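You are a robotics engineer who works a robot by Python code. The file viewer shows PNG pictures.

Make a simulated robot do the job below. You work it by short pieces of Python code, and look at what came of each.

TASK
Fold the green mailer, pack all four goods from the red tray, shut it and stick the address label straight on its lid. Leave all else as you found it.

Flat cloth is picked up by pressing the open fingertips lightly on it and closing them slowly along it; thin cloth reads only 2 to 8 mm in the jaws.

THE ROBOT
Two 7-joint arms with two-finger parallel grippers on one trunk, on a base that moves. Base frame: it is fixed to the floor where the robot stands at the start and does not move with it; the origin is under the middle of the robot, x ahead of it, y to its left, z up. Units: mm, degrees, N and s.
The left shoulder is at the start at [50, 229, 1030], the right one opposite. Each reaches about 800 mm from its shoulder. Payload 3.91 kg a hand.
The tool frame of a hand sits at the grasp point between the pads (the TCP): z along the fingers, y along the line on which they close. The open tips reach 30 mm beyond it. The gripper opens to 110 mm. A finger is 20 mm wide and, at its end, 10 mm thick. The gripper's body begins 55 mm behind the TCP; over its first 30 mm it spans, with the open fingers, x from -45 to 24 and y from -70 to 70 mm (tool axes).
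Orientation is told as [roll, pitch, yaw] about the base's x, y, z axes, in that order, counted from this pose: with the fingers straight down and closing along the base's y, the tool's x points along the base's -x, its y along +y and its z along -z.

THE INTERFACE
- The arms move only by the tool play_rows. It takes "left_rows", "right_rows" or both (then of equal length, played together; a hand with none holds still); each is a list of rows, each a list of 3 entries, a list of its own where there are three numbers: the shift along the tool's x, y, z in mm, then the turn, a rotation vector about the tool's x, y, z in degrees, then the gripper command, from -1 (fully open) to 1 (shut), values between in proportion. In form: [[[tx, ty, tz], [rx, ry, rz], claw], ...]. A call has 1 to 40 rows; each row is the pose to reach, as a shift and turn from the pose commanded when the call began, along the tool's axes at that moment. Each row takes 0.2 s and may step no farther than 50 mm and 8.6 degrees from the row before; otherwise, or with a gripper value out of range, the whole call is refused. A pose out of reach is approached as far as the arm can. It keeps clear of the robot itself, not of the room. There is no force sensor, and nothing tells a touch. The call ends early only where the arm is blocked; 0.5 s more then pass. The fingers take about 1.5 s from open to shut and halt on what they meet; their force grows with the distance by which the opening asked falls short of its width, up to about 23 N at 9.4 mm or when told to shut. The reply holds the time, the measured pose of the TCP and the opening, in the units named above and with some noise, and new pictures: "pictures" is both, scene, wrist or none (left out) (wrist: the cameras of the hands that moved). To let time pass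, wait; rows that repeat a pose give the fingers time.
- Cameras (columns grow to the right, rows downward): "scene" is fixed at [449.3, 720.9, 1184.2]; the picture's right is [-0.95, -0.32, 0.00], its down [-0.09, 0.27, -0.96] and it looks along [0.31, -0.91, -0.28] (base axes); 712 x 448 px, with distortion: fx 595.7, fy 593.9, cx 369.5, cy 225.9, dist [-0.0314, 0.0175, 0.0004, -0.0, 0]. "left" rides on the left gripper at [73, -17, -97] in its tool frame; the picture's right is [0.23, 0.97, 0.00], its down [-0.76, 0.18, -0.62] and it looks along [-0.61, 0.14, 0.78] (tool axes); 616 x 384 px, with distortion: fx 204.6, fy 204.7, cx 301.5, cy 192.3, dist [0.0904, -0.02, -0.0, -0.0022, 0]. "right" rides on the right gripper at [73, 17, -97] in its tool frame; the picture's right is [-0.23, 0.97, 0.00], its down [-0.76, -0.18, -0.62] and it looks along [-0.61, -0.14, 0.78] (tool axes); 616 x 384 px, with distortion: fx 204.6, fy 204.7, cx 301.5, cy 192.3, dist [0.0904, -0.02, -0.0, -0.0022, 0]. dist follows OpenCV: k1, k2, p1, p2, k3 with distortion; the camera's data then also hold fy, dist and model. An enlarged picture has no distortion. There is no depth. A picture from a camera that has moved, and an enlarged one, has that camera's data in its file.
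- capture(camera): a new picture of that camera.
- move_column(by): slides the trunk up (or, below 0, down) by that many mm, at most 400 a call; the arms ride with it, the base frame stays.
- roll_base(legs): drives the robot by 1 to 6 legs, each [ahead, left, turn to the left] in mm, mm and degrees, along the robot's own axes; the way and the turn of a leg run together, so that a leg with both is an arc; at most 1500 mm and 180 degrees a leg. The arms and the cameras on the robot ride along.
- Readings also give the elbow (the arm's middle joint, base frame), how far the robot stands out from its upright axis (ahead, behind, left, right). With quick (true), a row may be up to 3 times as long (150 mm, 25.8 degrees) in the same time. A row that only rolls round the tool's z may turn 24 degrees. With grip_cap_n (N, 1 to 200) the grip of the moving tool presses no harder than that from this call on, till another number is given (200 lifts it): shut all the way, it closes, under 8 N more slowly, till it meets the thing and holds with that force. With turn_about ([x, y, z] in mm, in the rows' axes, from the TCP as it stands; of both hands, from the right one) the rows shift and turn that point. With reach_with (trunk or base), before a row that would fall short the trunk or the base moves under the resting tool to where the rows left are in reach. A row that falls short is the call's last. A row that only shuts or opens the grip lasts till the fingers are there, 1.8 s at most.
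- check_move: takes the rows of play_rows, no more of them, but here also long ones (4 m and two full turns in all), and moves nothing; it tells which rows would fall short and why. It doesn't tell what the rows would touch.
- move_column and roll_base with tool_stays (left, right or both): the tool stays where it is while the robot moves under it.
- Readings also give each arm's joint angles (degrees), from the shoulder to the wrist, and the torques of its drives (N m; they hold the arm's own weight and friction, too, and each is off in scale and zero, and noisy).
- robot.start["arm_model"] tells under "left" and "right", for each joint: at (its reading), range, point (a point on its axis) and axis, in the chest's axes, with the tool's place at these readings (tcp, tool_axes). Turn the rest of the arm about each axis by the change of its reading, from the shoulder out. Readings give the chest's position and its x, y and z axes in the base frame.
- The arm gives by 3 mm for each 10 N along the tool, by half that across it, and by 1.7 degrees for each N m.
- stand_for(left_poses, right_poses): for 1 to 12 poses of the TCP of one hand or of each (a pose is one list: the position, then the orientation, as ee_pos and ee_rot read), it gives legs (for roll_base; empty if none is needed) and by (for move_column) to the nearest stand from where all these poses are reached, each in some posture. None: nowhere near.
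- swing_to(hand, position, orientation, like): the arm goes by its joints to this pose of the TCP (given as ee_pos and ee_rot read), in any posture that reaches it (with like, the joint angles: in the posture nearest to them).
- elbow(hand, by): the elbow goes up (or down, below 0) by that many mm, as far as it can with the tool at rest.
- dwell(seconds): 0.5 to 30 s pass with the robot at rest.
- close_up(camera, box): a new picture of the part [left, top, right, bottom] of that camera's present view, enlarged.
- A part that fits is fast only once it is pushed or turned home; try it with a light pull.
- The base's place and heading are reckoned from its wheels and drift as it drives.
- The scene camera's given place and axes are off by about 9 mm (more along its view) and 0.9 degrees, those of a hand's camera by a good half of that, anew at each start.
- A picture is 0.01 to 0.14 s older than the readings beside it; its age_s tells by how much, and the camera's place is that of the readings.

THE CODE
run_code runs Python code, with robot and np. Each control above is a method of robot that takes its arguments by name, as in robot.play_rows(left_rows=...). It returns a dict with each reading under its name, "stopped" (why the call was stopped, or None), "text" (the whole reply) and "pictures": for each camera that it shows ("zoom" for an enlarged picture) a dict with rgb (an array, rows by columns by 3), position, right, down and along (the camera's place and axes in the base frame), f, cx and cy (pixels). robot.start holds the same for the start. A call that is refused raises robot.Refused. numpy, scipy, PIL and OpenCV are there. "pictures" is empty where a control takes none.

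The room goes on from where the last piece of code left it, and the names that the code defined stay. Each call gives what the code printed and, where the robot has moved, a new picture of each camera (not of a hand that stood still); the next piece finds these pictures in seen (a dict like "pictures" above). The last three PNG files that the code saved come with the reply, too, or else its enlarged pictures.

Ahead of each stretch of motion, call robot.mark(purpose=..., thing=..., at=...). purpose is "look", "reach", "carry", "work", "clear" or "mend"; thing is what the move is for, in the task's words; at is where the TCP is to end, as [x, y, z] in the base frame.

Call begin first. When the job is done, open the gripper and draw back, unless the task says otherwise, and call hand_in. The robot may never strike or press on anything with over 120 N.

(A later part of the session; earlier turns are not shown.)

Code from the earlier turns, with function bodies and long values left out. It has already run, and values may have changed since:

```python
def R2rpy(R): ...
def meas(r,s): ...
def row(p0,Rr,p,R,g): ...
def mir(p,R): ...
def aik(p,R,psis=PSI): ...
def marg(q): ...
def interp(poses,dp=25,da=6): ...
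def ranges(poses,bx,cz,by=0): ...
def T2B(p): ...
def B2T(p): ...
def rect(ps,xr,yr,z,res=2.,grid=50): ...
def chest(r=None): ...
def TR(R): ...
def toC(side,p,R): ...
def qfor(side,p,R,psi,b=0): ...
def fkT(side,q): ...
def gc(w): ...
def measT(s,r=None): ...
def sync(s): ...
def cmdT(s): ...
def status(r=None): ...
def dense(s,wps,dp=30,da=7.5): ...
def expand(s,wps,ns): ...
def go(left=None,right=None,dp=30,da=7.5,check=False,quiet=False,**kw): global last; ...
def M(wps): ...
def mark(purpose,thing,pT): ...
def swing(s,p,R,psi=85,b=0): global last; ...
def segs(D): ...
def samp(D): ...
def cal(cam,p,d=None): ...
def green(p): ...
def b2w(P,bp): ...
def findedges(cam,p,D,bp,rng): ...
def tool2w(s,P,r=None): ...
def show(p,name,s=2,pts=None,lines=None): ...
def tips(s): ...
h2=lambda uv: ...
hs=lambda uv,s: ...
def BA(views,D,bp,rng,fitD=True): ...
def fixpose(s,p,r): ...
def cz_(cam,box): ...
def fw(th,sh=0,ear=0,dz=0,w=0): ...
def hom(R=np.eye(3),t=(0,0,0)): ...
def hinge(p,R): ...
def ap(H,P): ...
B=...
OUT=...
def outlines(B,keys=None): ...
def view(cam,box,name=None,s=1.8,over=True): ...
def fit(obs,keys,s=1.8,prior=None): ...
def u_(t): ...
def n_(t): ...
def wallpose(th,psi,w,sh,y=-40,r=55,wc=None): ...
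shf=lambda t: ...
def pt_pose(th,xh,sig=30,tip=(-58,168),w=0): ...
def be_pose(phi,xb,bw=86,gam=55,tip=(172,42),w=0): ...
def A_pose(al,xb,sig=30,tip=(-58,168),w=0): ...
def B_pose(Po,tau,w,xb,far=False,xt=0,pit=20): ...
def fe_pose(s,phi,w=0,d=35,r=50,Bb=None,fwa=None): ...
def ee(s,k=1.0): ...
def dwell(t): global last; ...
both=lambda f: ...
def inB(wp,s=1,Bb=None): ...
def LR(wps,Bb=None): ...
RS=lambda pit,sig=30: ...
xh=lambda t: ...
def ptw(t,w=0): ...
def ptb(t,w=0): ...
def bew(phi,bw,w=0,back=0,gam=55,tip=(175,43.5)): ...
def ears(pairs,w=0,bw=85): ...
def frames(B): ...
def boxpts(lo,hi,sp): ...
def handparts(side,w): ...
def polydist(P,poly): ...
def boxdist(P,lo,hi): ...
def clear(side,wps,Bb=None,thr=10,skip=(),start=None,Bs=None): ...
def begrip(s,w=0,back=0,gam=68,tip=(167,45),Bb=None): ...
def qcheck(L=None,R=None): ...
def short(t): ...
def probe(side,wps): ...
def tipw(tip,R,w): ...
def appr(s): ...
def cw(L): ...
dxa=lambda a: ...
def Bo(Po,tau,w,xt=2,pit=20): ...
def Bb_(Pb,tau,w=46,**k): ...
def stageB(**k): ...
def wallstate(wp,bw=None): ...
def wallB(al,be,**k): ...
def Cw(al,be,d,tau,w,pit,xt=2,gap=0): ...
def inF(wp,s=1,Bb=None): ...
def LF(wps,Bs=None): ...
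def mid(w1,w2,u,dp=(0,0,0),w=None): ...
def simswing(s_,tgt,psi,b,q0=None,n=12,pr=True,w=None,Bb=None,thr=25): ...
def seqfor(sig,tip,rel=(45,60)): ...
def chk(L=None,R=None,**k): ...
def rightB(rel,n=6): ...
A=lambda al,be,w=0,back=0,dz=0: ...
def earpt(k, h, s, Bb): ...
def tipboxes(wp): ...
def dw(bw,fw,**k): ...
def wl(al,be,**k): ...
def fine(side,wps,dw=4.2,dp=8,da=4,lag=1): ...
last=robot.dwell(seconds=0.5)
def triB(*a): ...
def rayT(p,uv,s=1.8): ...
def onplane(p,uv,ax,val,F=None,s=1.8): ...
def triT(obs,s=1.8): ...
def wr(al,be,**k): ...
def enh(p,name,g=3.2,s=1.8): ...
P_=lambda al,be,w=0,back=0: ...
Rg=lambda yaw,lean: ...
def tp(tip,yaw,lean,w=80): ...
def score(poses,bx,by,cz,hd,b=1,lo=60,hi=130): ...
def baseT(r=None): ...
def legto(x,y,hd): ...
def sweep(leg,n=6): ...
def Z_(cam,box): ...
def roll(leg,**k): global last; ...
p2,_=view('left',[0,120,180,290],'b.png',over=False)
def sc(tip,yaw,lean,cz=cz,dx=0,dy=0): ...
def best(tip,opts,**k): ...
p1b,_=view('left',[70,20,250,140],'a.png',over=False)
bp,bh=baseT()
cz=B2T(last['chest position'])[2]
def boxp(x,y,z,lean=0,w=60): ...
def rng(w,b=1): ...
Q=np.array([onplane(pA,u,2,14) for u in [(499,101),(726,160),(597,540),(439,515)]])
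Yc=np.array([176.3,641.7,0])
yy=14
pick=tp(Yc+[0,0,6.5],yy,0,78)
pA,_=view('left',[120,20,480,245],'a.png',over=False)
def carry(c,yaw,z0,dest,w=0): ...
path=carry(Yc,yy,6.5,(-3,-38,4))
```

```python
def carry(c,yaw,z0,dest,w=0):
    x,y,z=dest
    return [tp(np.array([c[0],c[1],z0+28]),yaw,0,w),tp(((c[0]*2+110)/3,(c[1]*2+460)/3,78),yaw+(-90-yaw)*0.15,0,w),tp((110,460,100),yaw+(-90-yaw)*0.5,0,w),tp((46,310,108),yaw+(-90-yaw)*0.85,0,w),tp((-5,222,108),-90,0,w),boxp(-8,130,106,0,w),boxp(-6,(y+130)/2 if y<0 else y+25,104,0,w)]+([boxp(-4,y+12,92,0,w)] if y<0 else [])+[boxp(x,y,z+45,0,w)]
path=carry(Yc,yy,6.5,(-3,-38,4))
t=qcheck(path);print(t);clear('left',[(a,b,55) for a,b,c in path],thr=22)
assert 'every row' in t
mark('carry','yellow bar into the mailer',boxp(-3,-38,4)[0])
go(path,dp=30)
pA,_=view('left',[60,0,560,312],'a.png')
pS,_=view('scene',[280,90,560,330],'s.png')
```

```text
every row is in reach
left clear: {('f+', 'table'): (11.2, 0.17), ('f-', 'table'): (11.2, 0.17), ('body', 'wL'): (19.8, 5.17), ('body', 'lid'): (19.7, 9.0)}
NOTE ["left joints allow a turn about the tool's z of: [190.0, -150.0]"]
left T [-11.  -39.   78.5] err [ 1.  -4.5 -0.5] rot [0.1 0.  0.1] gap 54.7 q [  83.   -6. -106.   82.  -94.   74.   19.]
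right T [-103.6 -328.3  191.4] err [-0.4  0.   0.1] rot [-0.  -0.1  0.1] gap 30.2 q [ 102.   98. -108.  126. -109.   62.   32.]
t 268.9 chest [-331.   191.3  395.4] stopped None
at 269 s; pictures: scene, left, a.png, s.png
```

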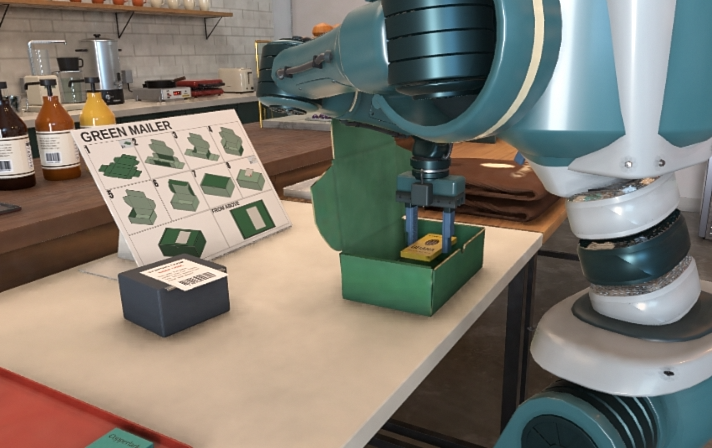

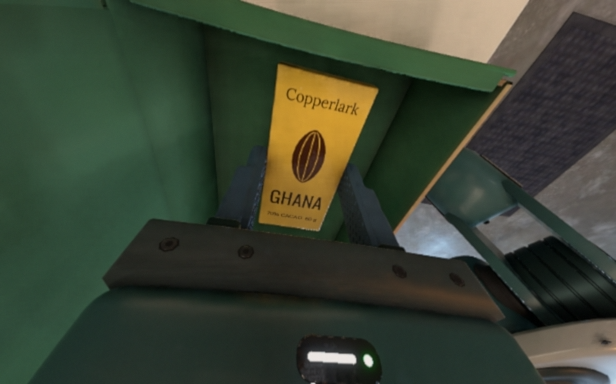

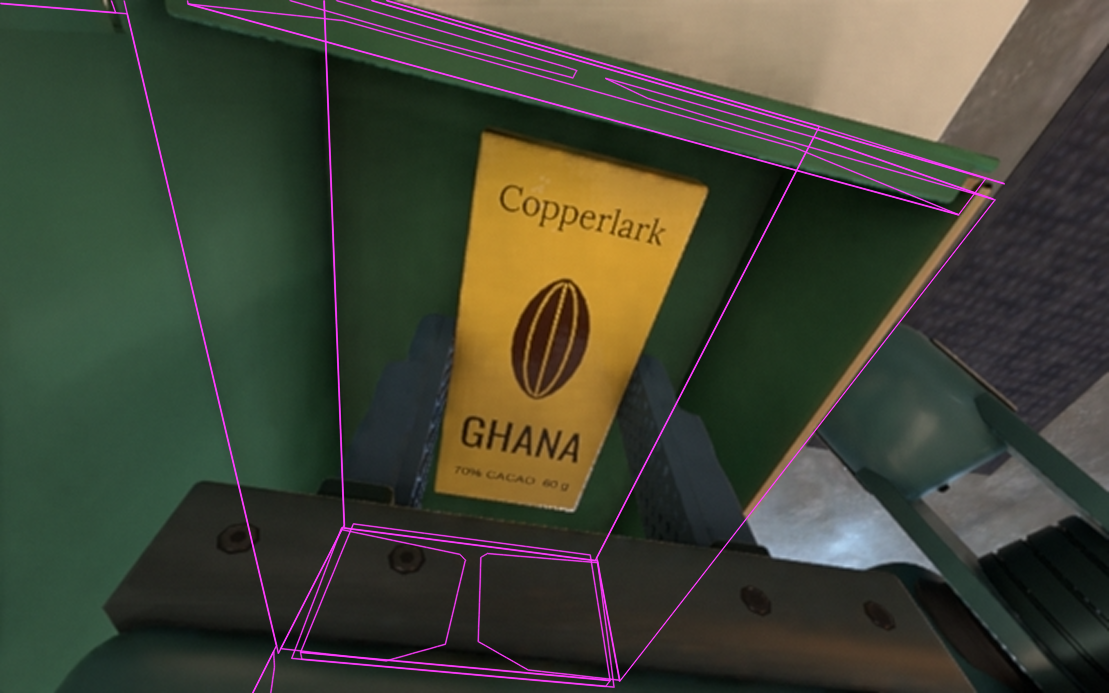

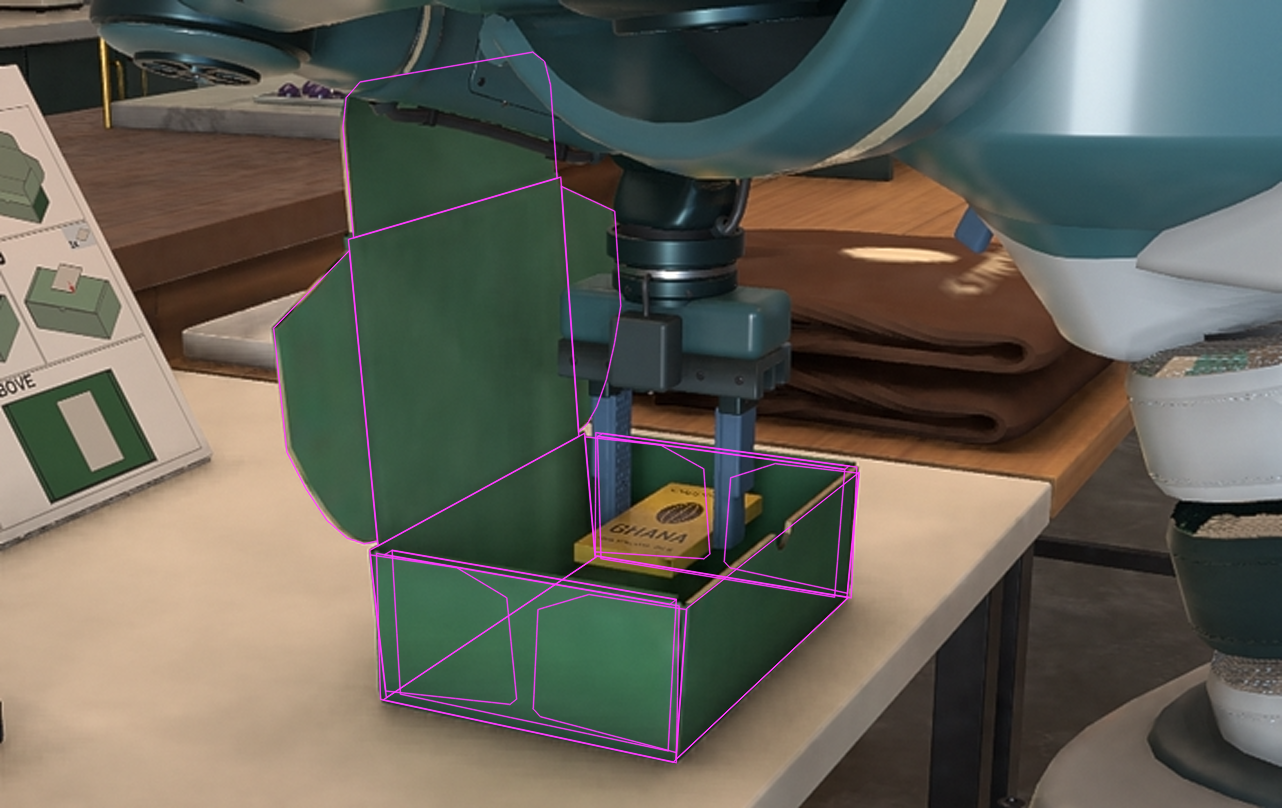

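```python
def armgap(side='left',dz=0):
    E=B2T(last[side+'_elbow']);p_,R_=measT(side);Wp=p_-190*R_[:,2]+[0,0,dz]
    Fi={k:np.linalg.inv(v) for k,v in frames(B).items()};X=np.linspace(Wp,E,30)
    print('elbow',E,'wrist',Wp,{k:round(float(polydist(ap(Fi[k],X),OUT[k]).min())) for k in('lid','flap','wL','wR')})
armgap();armgap(dz=-45)
```

```text
elbow [ 61.3 239.6 356.5] wrist [-11.  -39.3 268.5] {'lid': 102, 'flap': 68, 'wL': 111, 'wR': 126}
elbow [ 61.3 239.6 356.5] wrist [-11.  -39.3 223.5] {'lid': 84, 'flap': 63, 'wL': 93, 'wR': 116}
at 269 s; pictures: none, as the robot has not moved
```

```python
go([boxp(-3,-33,15,0,0),boxp(-3,-33,5,0,0)],dp=14)
armgap()
mark('clear','yellow bar in the mailer',boxp(-6,60,104)[0])
go([boxp(-3,-33,5,0,74)])
pA,_=view('left',[60,0,560,312],'a.png',over=False)
pS,_=view('scene',[280,90,560,330],'s.png')
```

```text
NOTE ["left joints allow a turn about the tool's z of: [190.0, -180.0]"]
left T [-11.5 -30.7  34.3] err [ 0.5 -1.2 -0.7] rot [0.2 0.  0.1] gap 54.7 q [  80.   -6. -111.   80.  -97.   69.   18.]
right T [-103.7 -328.4  191.4] err [-0.5  0.   0.1] rot [-0.  -0.1  0.1] gap 30.2 q [ 102.   98. -108.  126. -109.   62.   32.]
t 270.0 chest [-331.   191.4  395.3] stopped None
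elbow [ 59.1 241.1 334.4] wrist [-11.5 -31.3 224.3] {'lid': 81, 'flap': 63, 'wL': 86, 'wR': 122}
NOTE ["left joints allow a turn about the tool's z of: [190.0, -180.0]"]
left T [-10.8 -30.5  33.9] err [ 1.2 -1.  -1.1] rot [0.2 0.  0.1] gap 74.6 q [  80.   -6. -111.   79.  -97.   69.   18.]
right T [-103.7 -328.4  191.4] err [-0.5  0.   0.1] rot [-0.  -0.1  0.1] gap 30.2 q [ 102.   98. -108.  126. -109.   62.   32.]
t 270.8 chest [-331.   191.4  395.2] stopped None
at 271 s; pictures: scene, left, a.png, s.png
```

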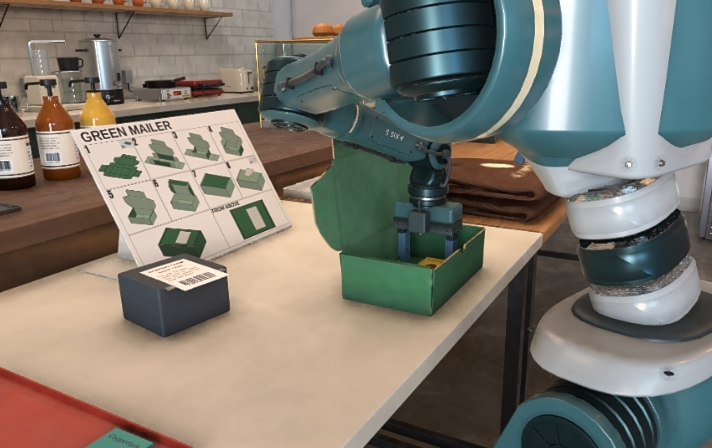

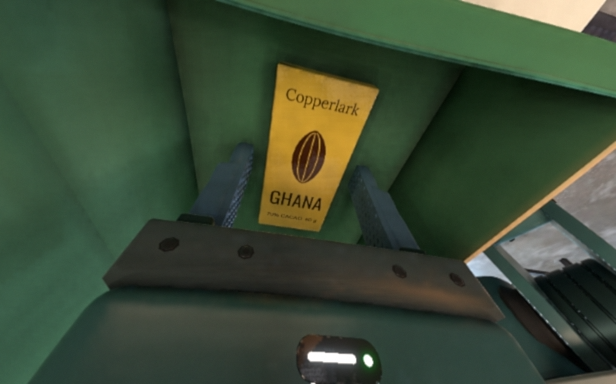

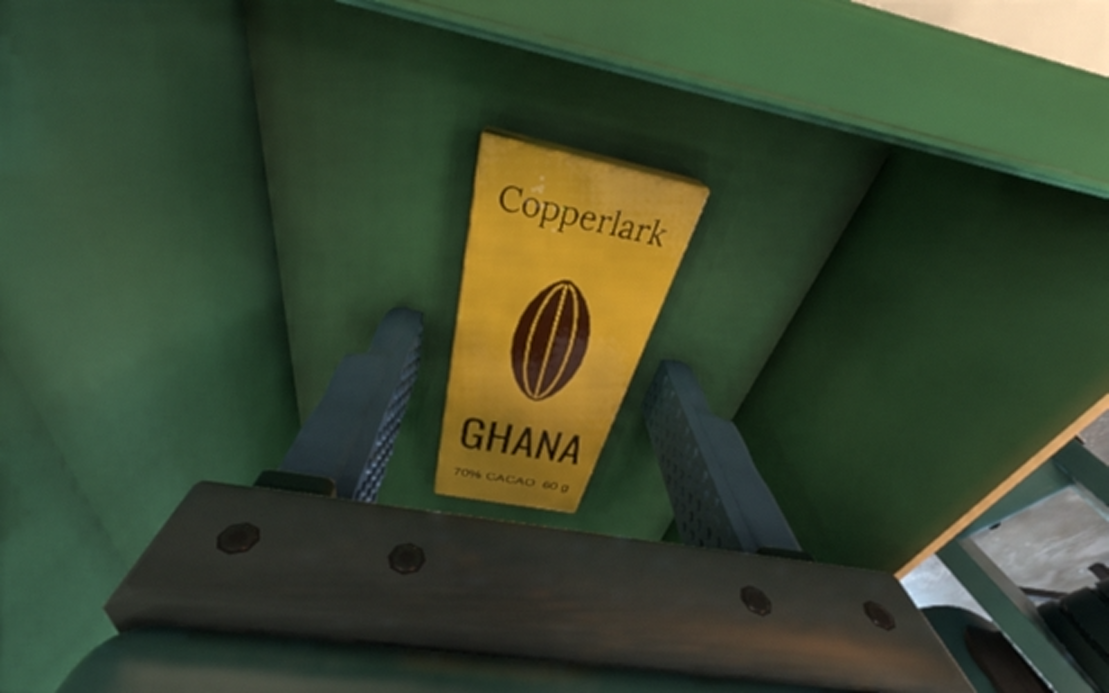

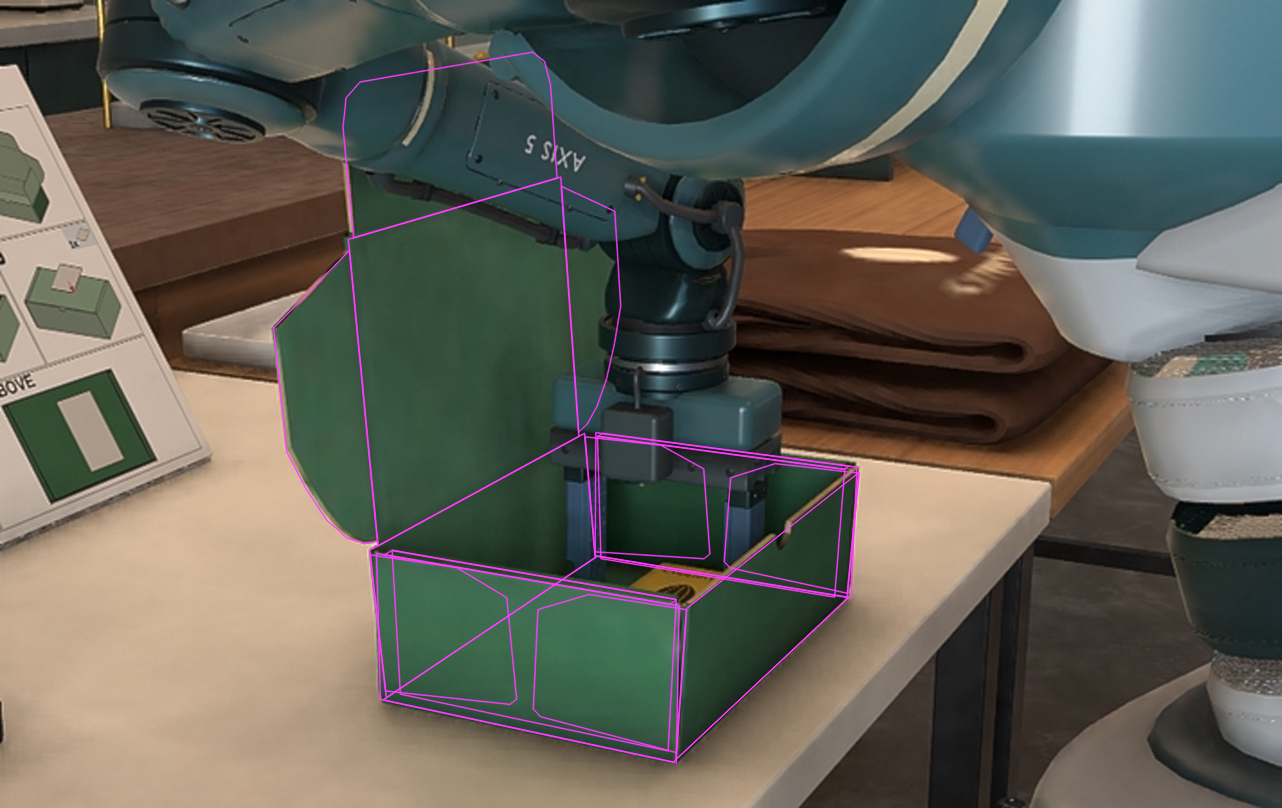

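```python
Pc=np.array([279.3,645.0,0]);py=-91.7
def outof(y,z,w): return [boxp(-3,y,z+22,0,74),boxp(-5,y+22,80,0,w),boxp(-7,90,102,0,w),tp((-5,222,106),-90,0,w),tp((46,310,106),-90,0,w)]
path=outof(-33,5,68)+[tp((140,455,100),-90,0,68),tp((245,600,72),-91,0,68),tp(Pc+[0,0,45],py,0,68)]
t=qcheck(path+[tp(Pc+[0,0,6.5],py,0,68)]);print(t);clear('left',path,thr=22)
assert 'every row' in t
go(path[:2],dp=30,quiet=True) if False else None
mark('reach','purple bar in the red tray',tp(Pc+[0,0,6.5],py,0)[0])
go(path,dp=32)
pA,_=view('left',[120,20,480,245],'a.png',over=False)
```

```text
every row is in reach
left clear: {('f+', 'floor'): (6.4, 0.2), ('f+', 'fw'): (21.8, 0.2), ('f+', 'table'): (9.4, 0.2), ('f-', 'floor'): (6.4, 0.2), ('f-', 'table'): (9.4, 0.2), ('body', 'fw'): (20.5, 0.2), ('body', 'lid'): (16.6, 0.2), ('body', 'wL'): (18.9, 3.85)}
NOTE ["left joints allow a turn about the tool's z of: [80.0, -270.0]"]
left T [279.2 644.   72.5] err [-0.1 -1.  -2.5] rot [-0.4  0.2  0.1] gap 67.5 q [  86.   69. -116.   51.  -71.   66.  -94.]
right T [-103.6 -328.3  191.3] err [-0.4  0.   0. ] rot [-0.  -0.1  0.1] gap 30.2 q [ 102.   98. -109.  126. -110.   62.   33.]
t 277.3 chest [-330.2  188.7  400.5] stopped None
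at 277 s; pictures: scene, left, a.png
```

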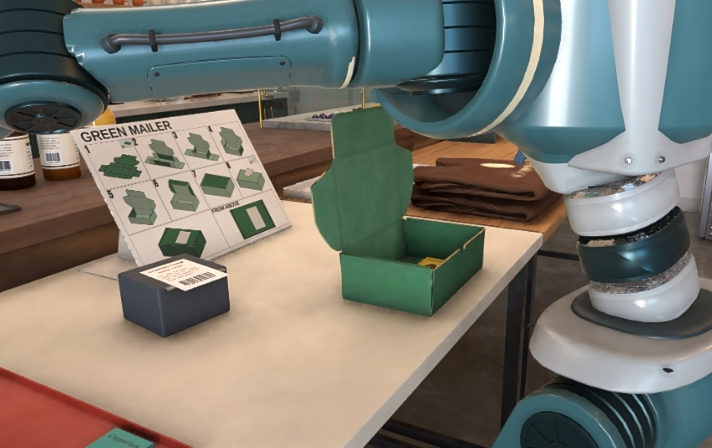

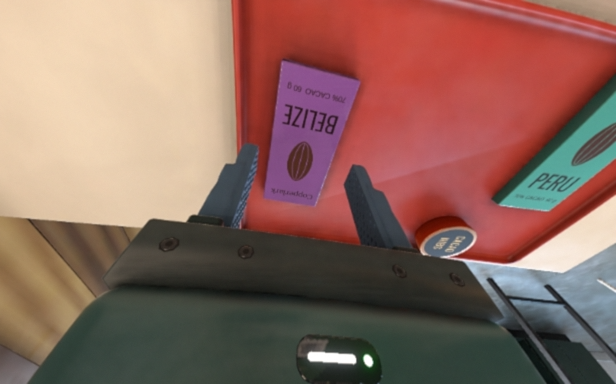

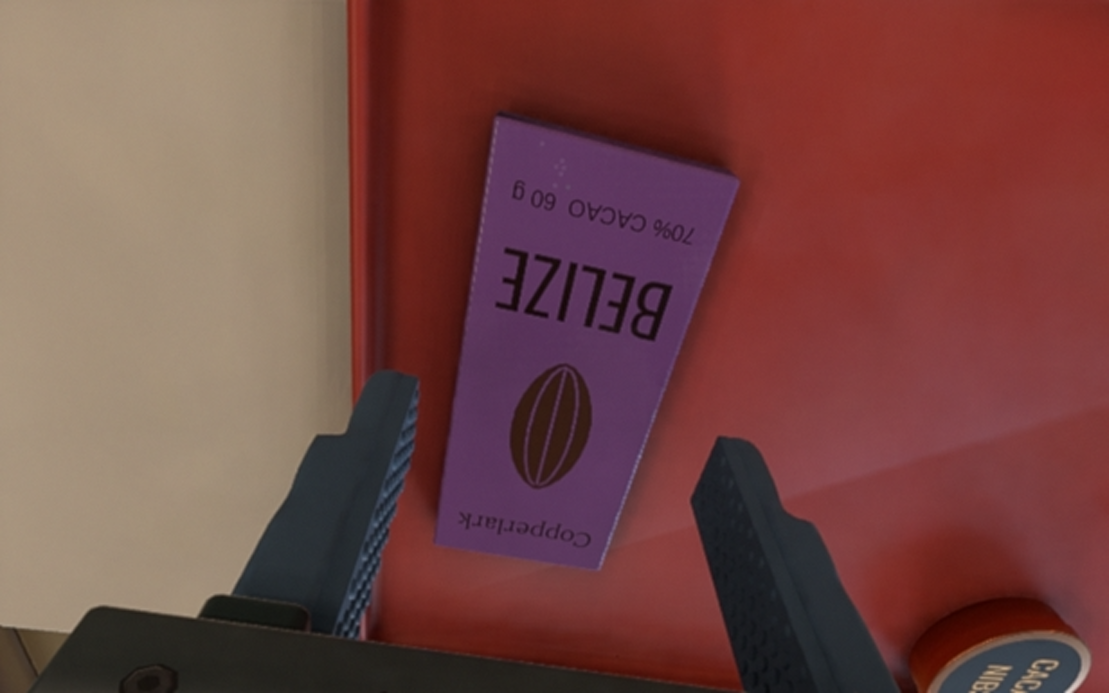

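```python
for z in (14,16):
    Q=np.array([onplane(pA,u,2,z) for u in [(497,116),(739,182),(601,570),(436,544)]]);print(Q.mean(0),np.linalg.norm(np.roll(Q,-1,0)-Q,axis=1),np.degrees(np.arctan2(*((Q[0]+Q[1]-Q[2]-Q[3])[[1,0]]))))
print('rim',[onplane(pA,u,2,18) for u in [(362,100),(364,350)]],'floor edge',[onplane(pA,u,2,4) for u in [(385,100),(385,350)]])
pB,_=view('left',[400,40,616,290],'b.png',over=False)
```

```text
[279.  646.1  14. ] [ 54.2 118.4  54.4 119.1] -91.43756052354776
[279.3 645.1  16. ] [ 53.5 117.   53.7 117.6] -91.43756052354777
rim [array([331.2, 587.6,  18. ]), array([330.1, 641. ,  18. ])] floor edge [array([329.3, 588.6,   4. ]), array([327.4, 646.7,   4. ])]
at 277 s; pictures: b.png
```

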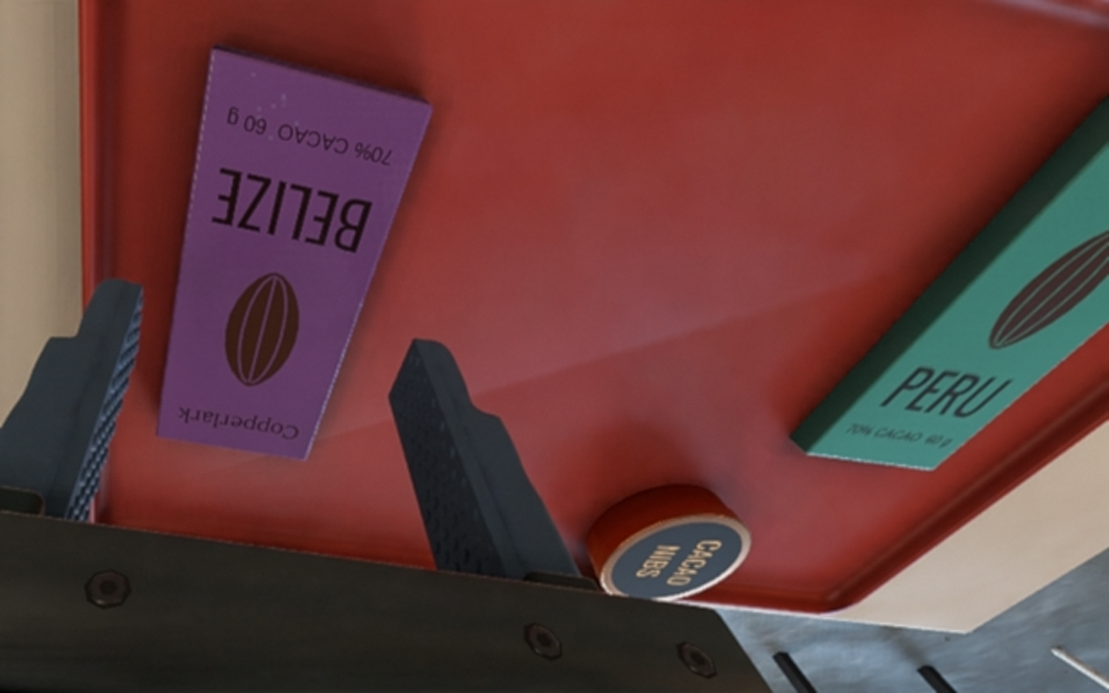

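```python
b_=onplane(pB,(791,436),2,4);print(b_,[(h,onplane(pB,(808,455),2,h)[:2]) for h in (12,14,16,18)],onplane(pB,(933,470),2,15))
Pc=np.array([278.8,645.5,0]);py=-91.4
pick=tp(Pc+[0,0,7],py,0,68)
go([tp(Pc+[0,0,22],py,0,68),pick],dp=14)
go([(pick[0],pick[1],0)],grip_cap_n=12)
pA,_=view('left',[120,20,480,245],'a.png',over=False)
```

```text
[ 71.5 670.1   4. ] [(12, array([ 68.9, 672.2])), (14, array([ 71.7, 670.9])), (16, array([ 74.5, 669.6])), (18, array([ 77.4, 668.2]))] [ 20.1 668.3  15. ]
NOTE ["left joints allow a turn about the tool's z of: [70.0, -270.0]"]
left T [279.5 643.2  36.2] err [ 0.7 -2.3 -0.8] rot [-0.3 -0.1 -0.4] gap 67.5 q [  78.   66. -115.   46.  -67.   62.  -97.]
right T [-103.7 -328.4  191.4] err [-0.5  0.   0.1] rot [-0.  -0.1  0.1] gap 30.2 q [ 102.   98. -109.  126. -110.   62.   33.]
t 278.7 chest [-330.5  188.8  400.5] stopped None
NOTE ["left joints allow a turn about the tool's z of: [70.0, -270.0]"]
left T [279.2 643.7  36.3] err [ 0.4 -1.8 -0.7] rot [-0.2  0.2  0.1] gap 54.6 q [  78.   66. -115.   46.  -67.   62.  -96.]
right T [-103.6 -328.3  191.4] err [-0.4  0.   0.1] rot [-0.  -0.1  0.1] gap 30.2 q [ 102.   98. -109.  126. -110.   62.   33.]
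t 279.6 chest [-330.4  188.8  400.5] stopped None
at 280 s; pictures: scene, left, a.png
```

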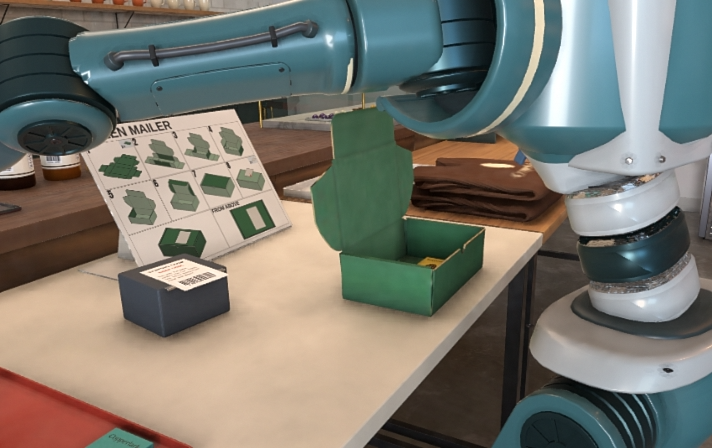

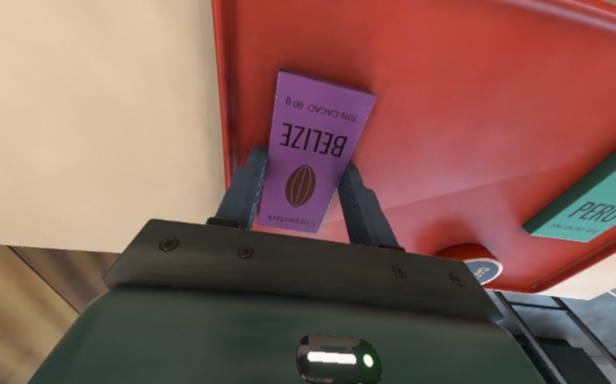

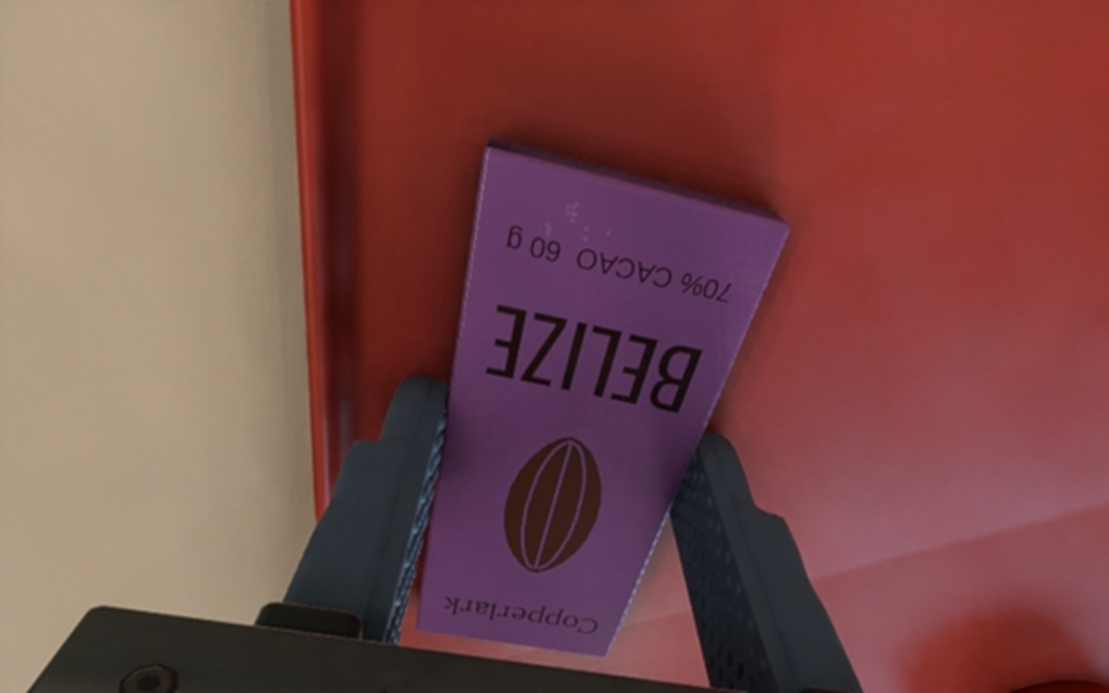

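```python
path=carry(Pc,py,7,(-3,-33,16.3))+[boxp(-3,-35,28,0,0),boxp(-3,-35.5,16.3,0,0)]
t=qcheck(path);print(t);clear('left',[(a,b,55) for a,b,c in path],thr=18)
assert 'every row' in t
path[-2]=path[-2]+(2,);path[-1]=path[-1]+(2,)
mark('carry','purple bar into the mailer',path[-1][0])
go(path,dp=32);armgap()
pA,_=view('left',[60,0,560,312],'a.png',over=False)
```

```text
every row is in reach
left clear: {('f+', 'table'): (11.7, 0.17), ('f-', 'table'): (11.7, 0.17), ('body', 'lid'): (17.1, 11.0), ('f+', 'floor'): (13.3, 11.0), ('f-', 'floor'): (13.3, 11.0)}
NOTE ["left joints allow a turn about the tool's z of: [190.0, -150.0]"]
left T [-13.5 -35.1  45.5] err [-1.5 -3.1 -0.8] rot [0.1 0.2 0.2] gap 54.7 q [  81.   -6. -110.   80.  -96.   70.   19.]
right T [-103.6 -328.4  191.3] err [-0.4 -0.1  0. ] rot [-0.  -0.1  0.1] gap 30.2 q [ 103.   98. -109.  126. -110.   62.   32.]
t 287.0 chest [-331.4  189.5  396.1] stopped None
elbow [ 57.4 237.4 342.2] wrist [-12.8 -35.4 235.5] {'lid': 88, 'flap': 65, 'wL': 94, 'wR': 121}
at 287 s; pictures: scene, left, a.png
```

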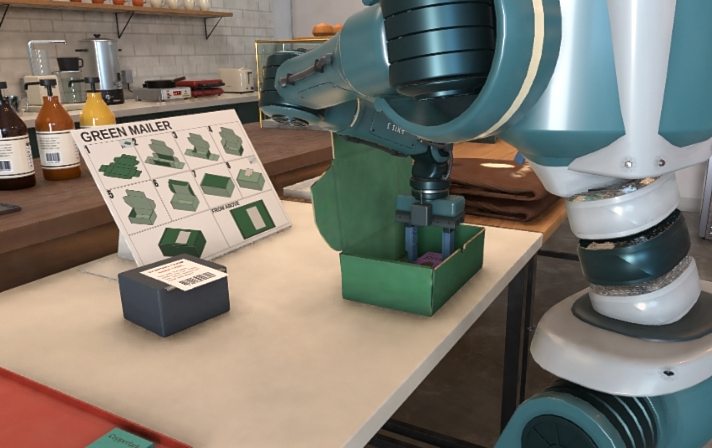

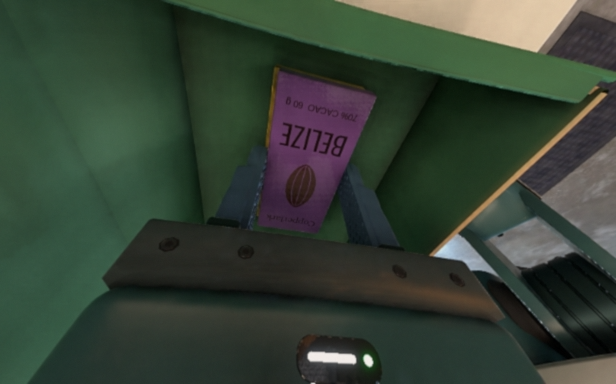

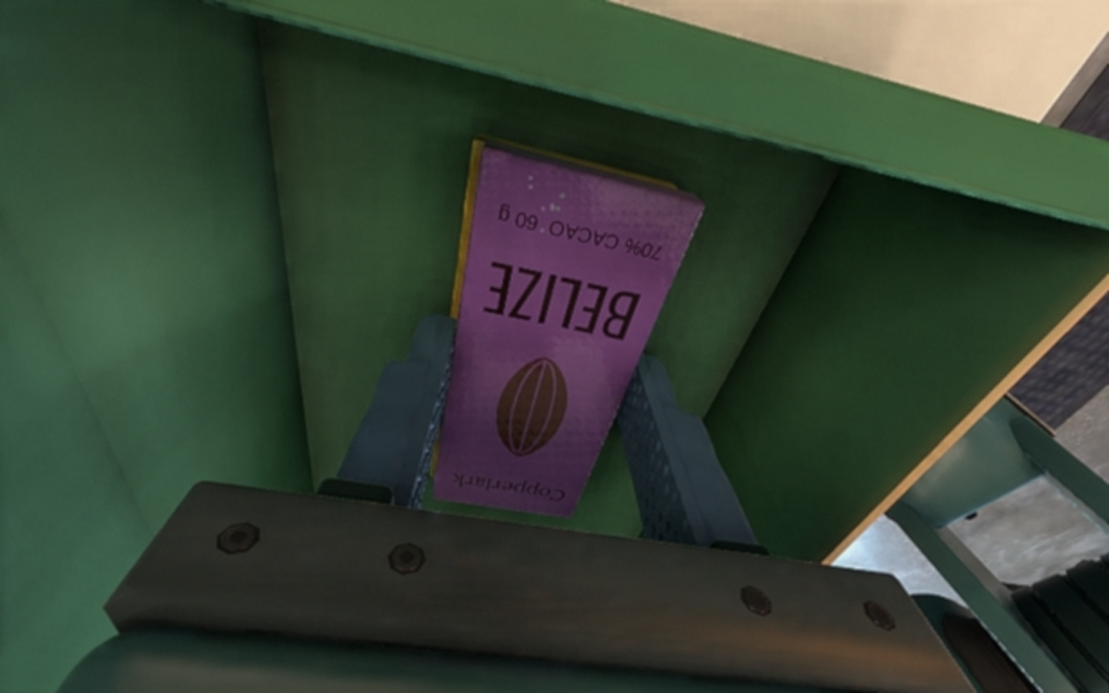

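```python
Tc=np.array([47.5,610,0]);ty=-89
path=[boxp(-3,-35.5,16.3,0,74)]+outof(-35.5,16.3,72)+[tp((85,430,98),-90,0,72),tp((66,560,72),-89.5,0,72),tp(Tc+[0,0,45],ty,0,72)]
t=qcheck(path+[tp(Tc+[0,0,7],ty,0,72)]);print(t)
t2=qcheck(path+[tp(Tc+[0,0,7],ty,0,72)]+carry(Tc,ty,7,(-3,-33,26),72));print(t2)
clear('left',path,thr=18)
assert 'every row' in t
mark('clear','purple bar in the mailer',path[2][0])
go(path[:1],quiet=True)
mark('reach','teal bar in the red tray',tp(Tc+[0,0,6.5],ty,0)[0])
go(path[1:],dp=32)
pA,_=view('left',[120,20,480,245],'a.png',over=False)
```

```text
every row is in reach
every row is in reach
left clear: {('f+', 'floor'): (13.3, 1.0), ('f+', 'table'): (16.3, 1.0), ('f-', 'floor'): (13.3, 1.0), ('f-', 'table'): (16.3, 1.0), ('body', 'lid'): (17.1, 1.0)}
NOTE ["left joints allow a turn about the tool's z of: [190.0, -150.0]"]
NOTE ["left joints allow a turn about the tool's z of: [100.0, -260.0]"]
left T [ 47.5 610.6  72.9] err [ 0.   0.6 -2.1] rot [-0.1 -0.2  0.1] gap 71.6 q [ 101.  116. -123.  115. -104.   71.  -67.]
right T [-103.7 -328.3  191.4] err [-0.5  0.1  0.1] rot [-0.  -0.1 -0. ] gap 30.2 q [ 103.   98. -109.  126. -110.   62.   32.]
t 293.3 chest [-331.7  189.5  397. ] stopped None
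at 293 s; pictures: scene, left, a.png
```

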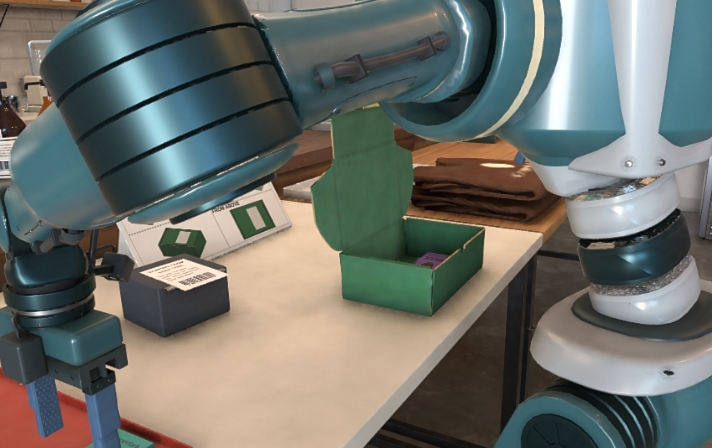

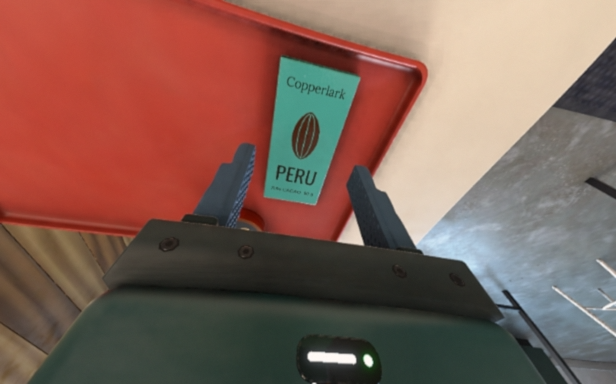

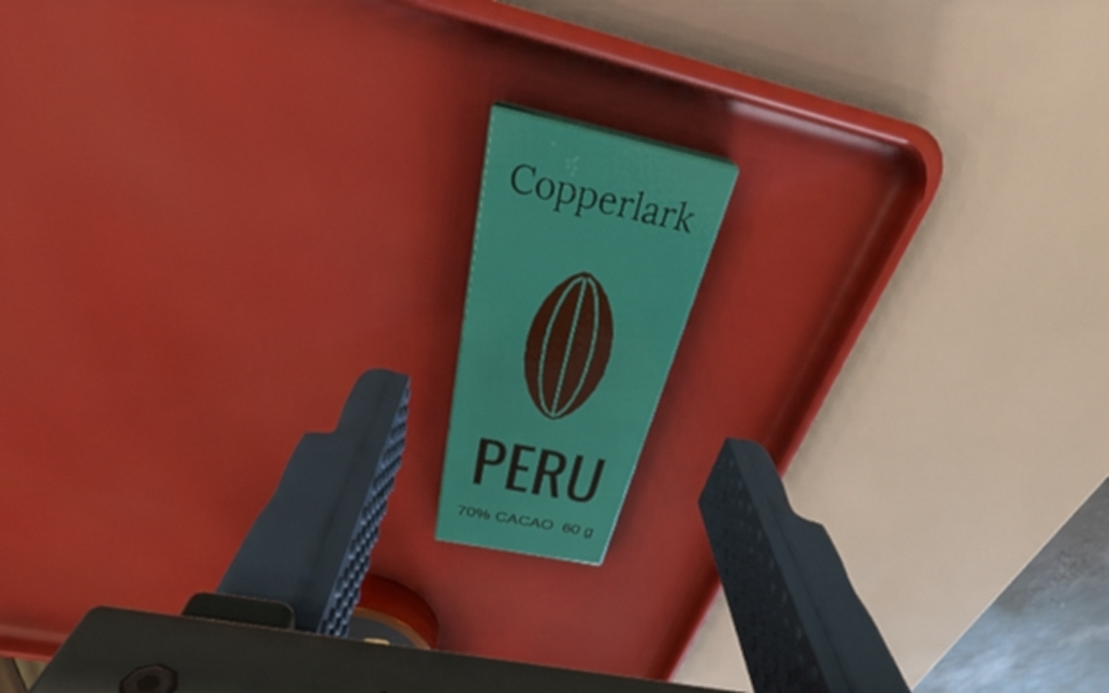

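```python
Q=np.array([onplane(pA,u,2,14.5) for u in [(492,105),(738,169),(602,565),(436,540)]]);Tc=Q.mean(0)*[1,1,0];ty=np.degrees(np.arctan2(*((Q[0]+Q[1]-Q[2]-Q[3])[[1,0]])))
print(Tc,ty,np.linalg.norm(np.roll(Q,-1,0)-Q,axis=1),'elbow',B2T(last['left_elbow']))
assert np.linalg.norm(Tc-[47.5,610,0])<6
pick=tp(Tc+[0,0,7],ty,0,72)
go([tp(Tc+[0,0,22],ty,0,72),pick],dp=14)
go([(pick[0],pick[1],0)],grip_cap_n=12)
print('elbow',B2T(last['left_elbow']))
pA,_=view('left',[120,20,480,245],'a.png',over=False)
```

```text
[ 48.4 611.2   0. ] -88.19477986823001 [ 54.1 118.7  54.3 119.5] elbow [-219.4  696.9  363.3]
NOTE ["left joints allow a turn about the tool's z of: [110.0, -260.0]"]
left T [ 47.2 609.7  37.4] err [-1.2 -1.5  0.4] rot [-0.1 -0.1  0.3] gap 71.6 q [  97.  112. -128.  111. -105.   62.  -64.]
right T [-103.6 -328.3  191.4] err [-0.4  0.   0.1] rot [-0.  -0.1  0.1] gap 30.2 q [ 103.   98. -109.  126. -110.   62.   32.]
t 294.6 chest [-331.7  189.4  396.6] stopped None
NOTE ["left joints allow a turn about the tool's z of: [110.0, -260.0]"]
left T [ 47.2 609.7  37.4] err [-1.2 -1.5  0.4] rot [-0.1 -0.1  0.3] gap 54.7 q [  97.  112. -128.  111. -105.   62.  -64.]
right T [-103.7 -328.4  191.4] err [-0.5  0.   0.1] rot [-0.  -0.1  0.1] gap 30.2 q [ 103.   98. -109.  126. -110.   62.   32.]
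t 295.7 chest [-331.7  189.4  396.6] stopped None
elbow [-200.2  701.2  371.1]
at 296 s; pictures: scene, left, a.png
```

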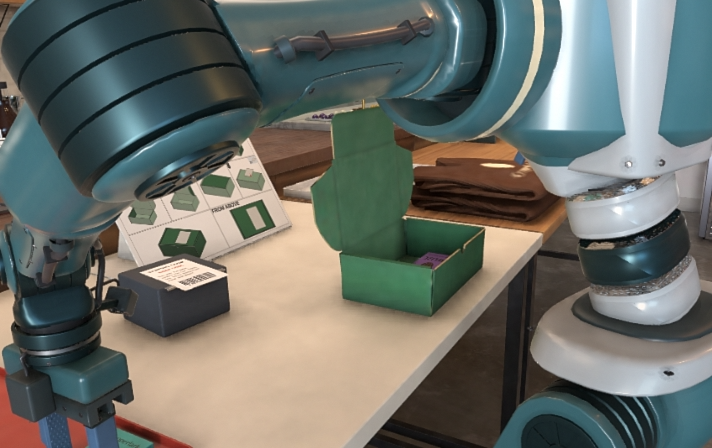

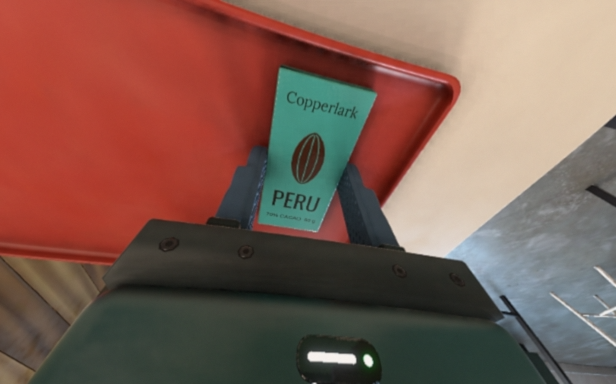

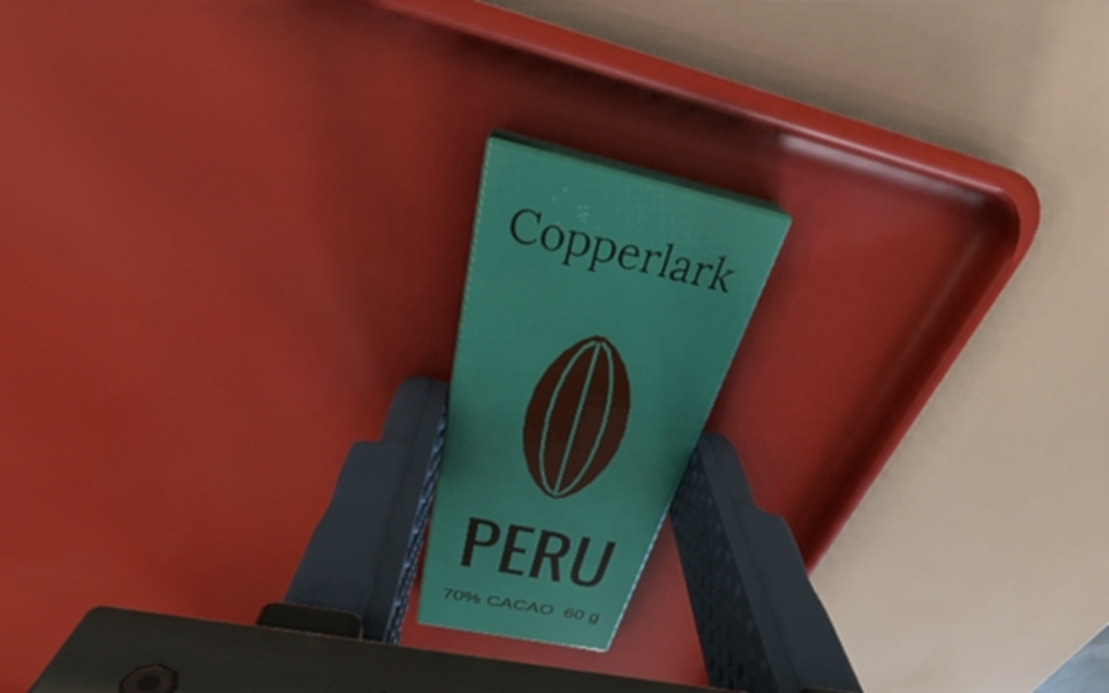

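```python
path=carry(Tc,ty,7,(-3,-31,27.3))
path[1]=tp((66,555,76),-89,0,0);path[2]=tp((82,435,98),-90,0,0)
path+=[boxp(-2.5,-32,39,0,0),boxp(-2.5,-32,27.2,0,0)]
t=qcheck(path);print(t);clear('left',[(a,b,55) for a,b,c in path],thr=18)
assert 'every row' in t
path[-2]=path[-2]+(2,);path[-1]=path[-1]+(2,)
mark('carry','teal bar into the mailer',path[-1][0])
go(path,dp=32);armgap()
pA,_=view('left',[60,0,560,312],'a.png',over=False)
```

```text
every row is in reach
left clear: {('f+', 'table'): (11.7, 0.17), ('f-', 'table'): (11.7, 0.17), ('body', 'lid'): (17.5, 11.0)}
NOTE ["left joints allow a turn about the tool's z of: [190.0, -150.0]"]
left T [-11.4 -30.5  57.4] err [ 0.1 -2.   0.2] rot [-0.1  0.1  0.2] gap 54.6 q [  82.   -5. -108.   82.  -96.   72.   19.]
right T [-103.6 -328.3  191.4] err [-0.4  0.   0.1] rot [-0.  -0.1  0.1] gap 30.2 q [ 103.   98. -108.  126. -109.   63.   32.]
t 302.4 chest [-332.1  190.1  394.2] stopped None
elbow [ 62.  244.9 342.8] wrist [-11.1 -30.2 247.4] {'lid': 90, 'flap': 64, 'wL': 96, 'wR': 125}
at 302 s; pictures: scene, left, a.png
```

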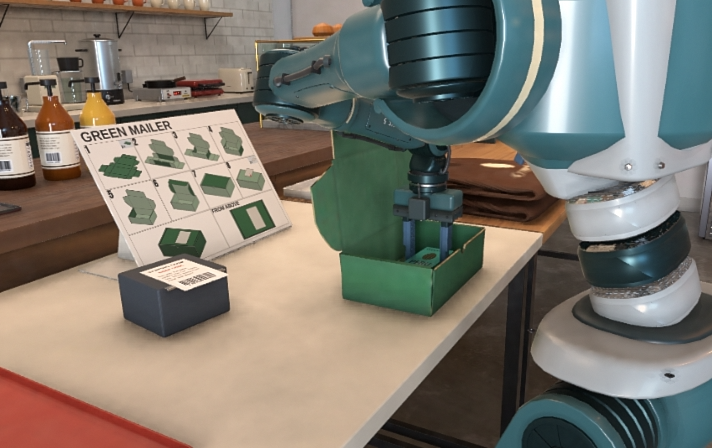

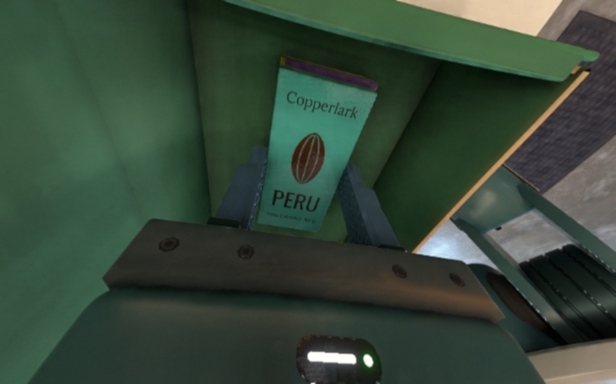

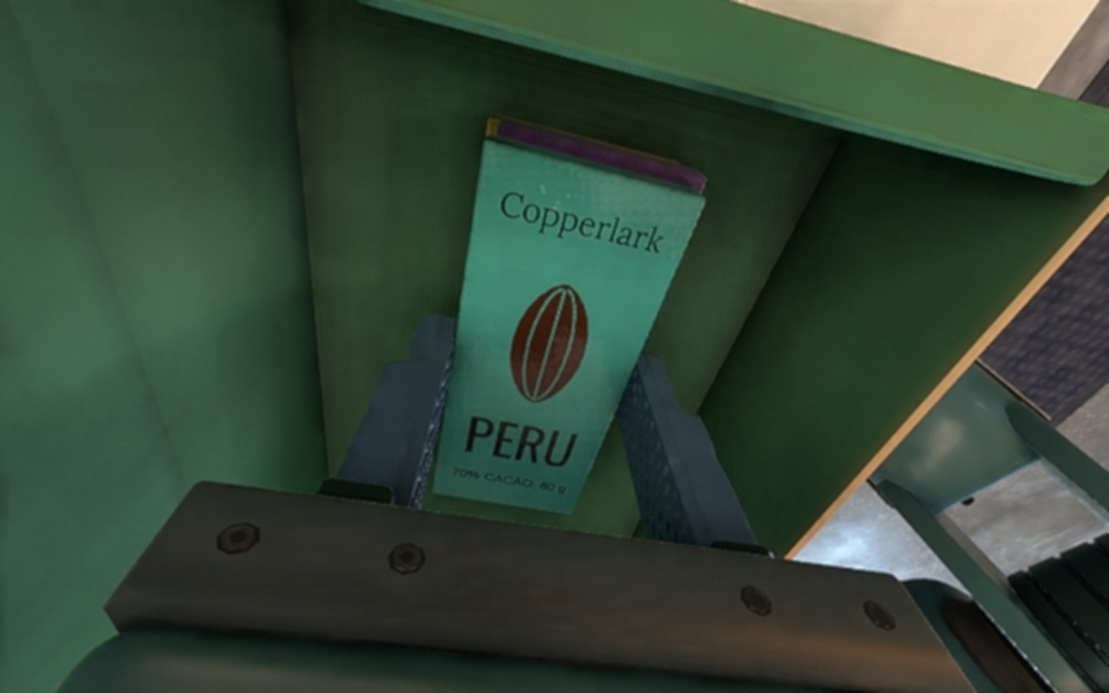

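```python
Nc=np.array([91.5,727,0])
path=[boxp(-2.5,-32,27.2,0,74)]+outof(-32,27.2,82)+[tp((90,440,100),-90,0,82),tp((94,660,76),-90,0,82),tp(Nc+[0,0,50],-90,0,82)]
t=qcheck(path+[tp(Nc+[0,0,7],-90,0,82)]);print(t)
t2=qcheck(path+[tp(Nc+[0,0,7],-90,0,82)]+carry(Nc,-90,7,(-3,64,6),72));print(t2)
clear('left',path,thr=18)
assert 'every row' in t and 'every row' in t2
mark('clear','teal bar in the mailer',path[2][0])
go(path[:1],quiet=True)
mark('reach','tin in the red tray',tp(Nc+[0,0,7],-90,0)[0])
go(path[1:],dp=32);print('elbow',B2T(last['left_elbow']))
pA,_=view('left',[180,60,420,210],'a.png',over=False)
```

```text
every row is in reach
every row is in reach
left clear: {('body', 'lid'): (17.5, 1.0)}
NOTE ["left joints allow a turn about the tool's z of: [190.0, -150.0]"]
NOTE ["left joints allow a turn about the tool's z of: [80.0, -260.0]"]
left T [ 90.3 724.7  81.4] err [-1.2 -2.3  1.4] rot [-0.2  0.1  0.1] gap 81.4 q [ 103.  111. -120.   88.  -94.   72.  -92.]
right T [-103.6 -328.3  191.6] err [-0.4  0.   0.3] rot [-0.  -0.1  0.1] gap 30.2 q [ 102.   98. -109.  126. -109.   62.   32.]
t 309.6 chest [-331.1  190.3  396.9] stopped None
elbow [-198.   699.4  364.4]
at 310 s; pictures: scene, left, a.png
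```

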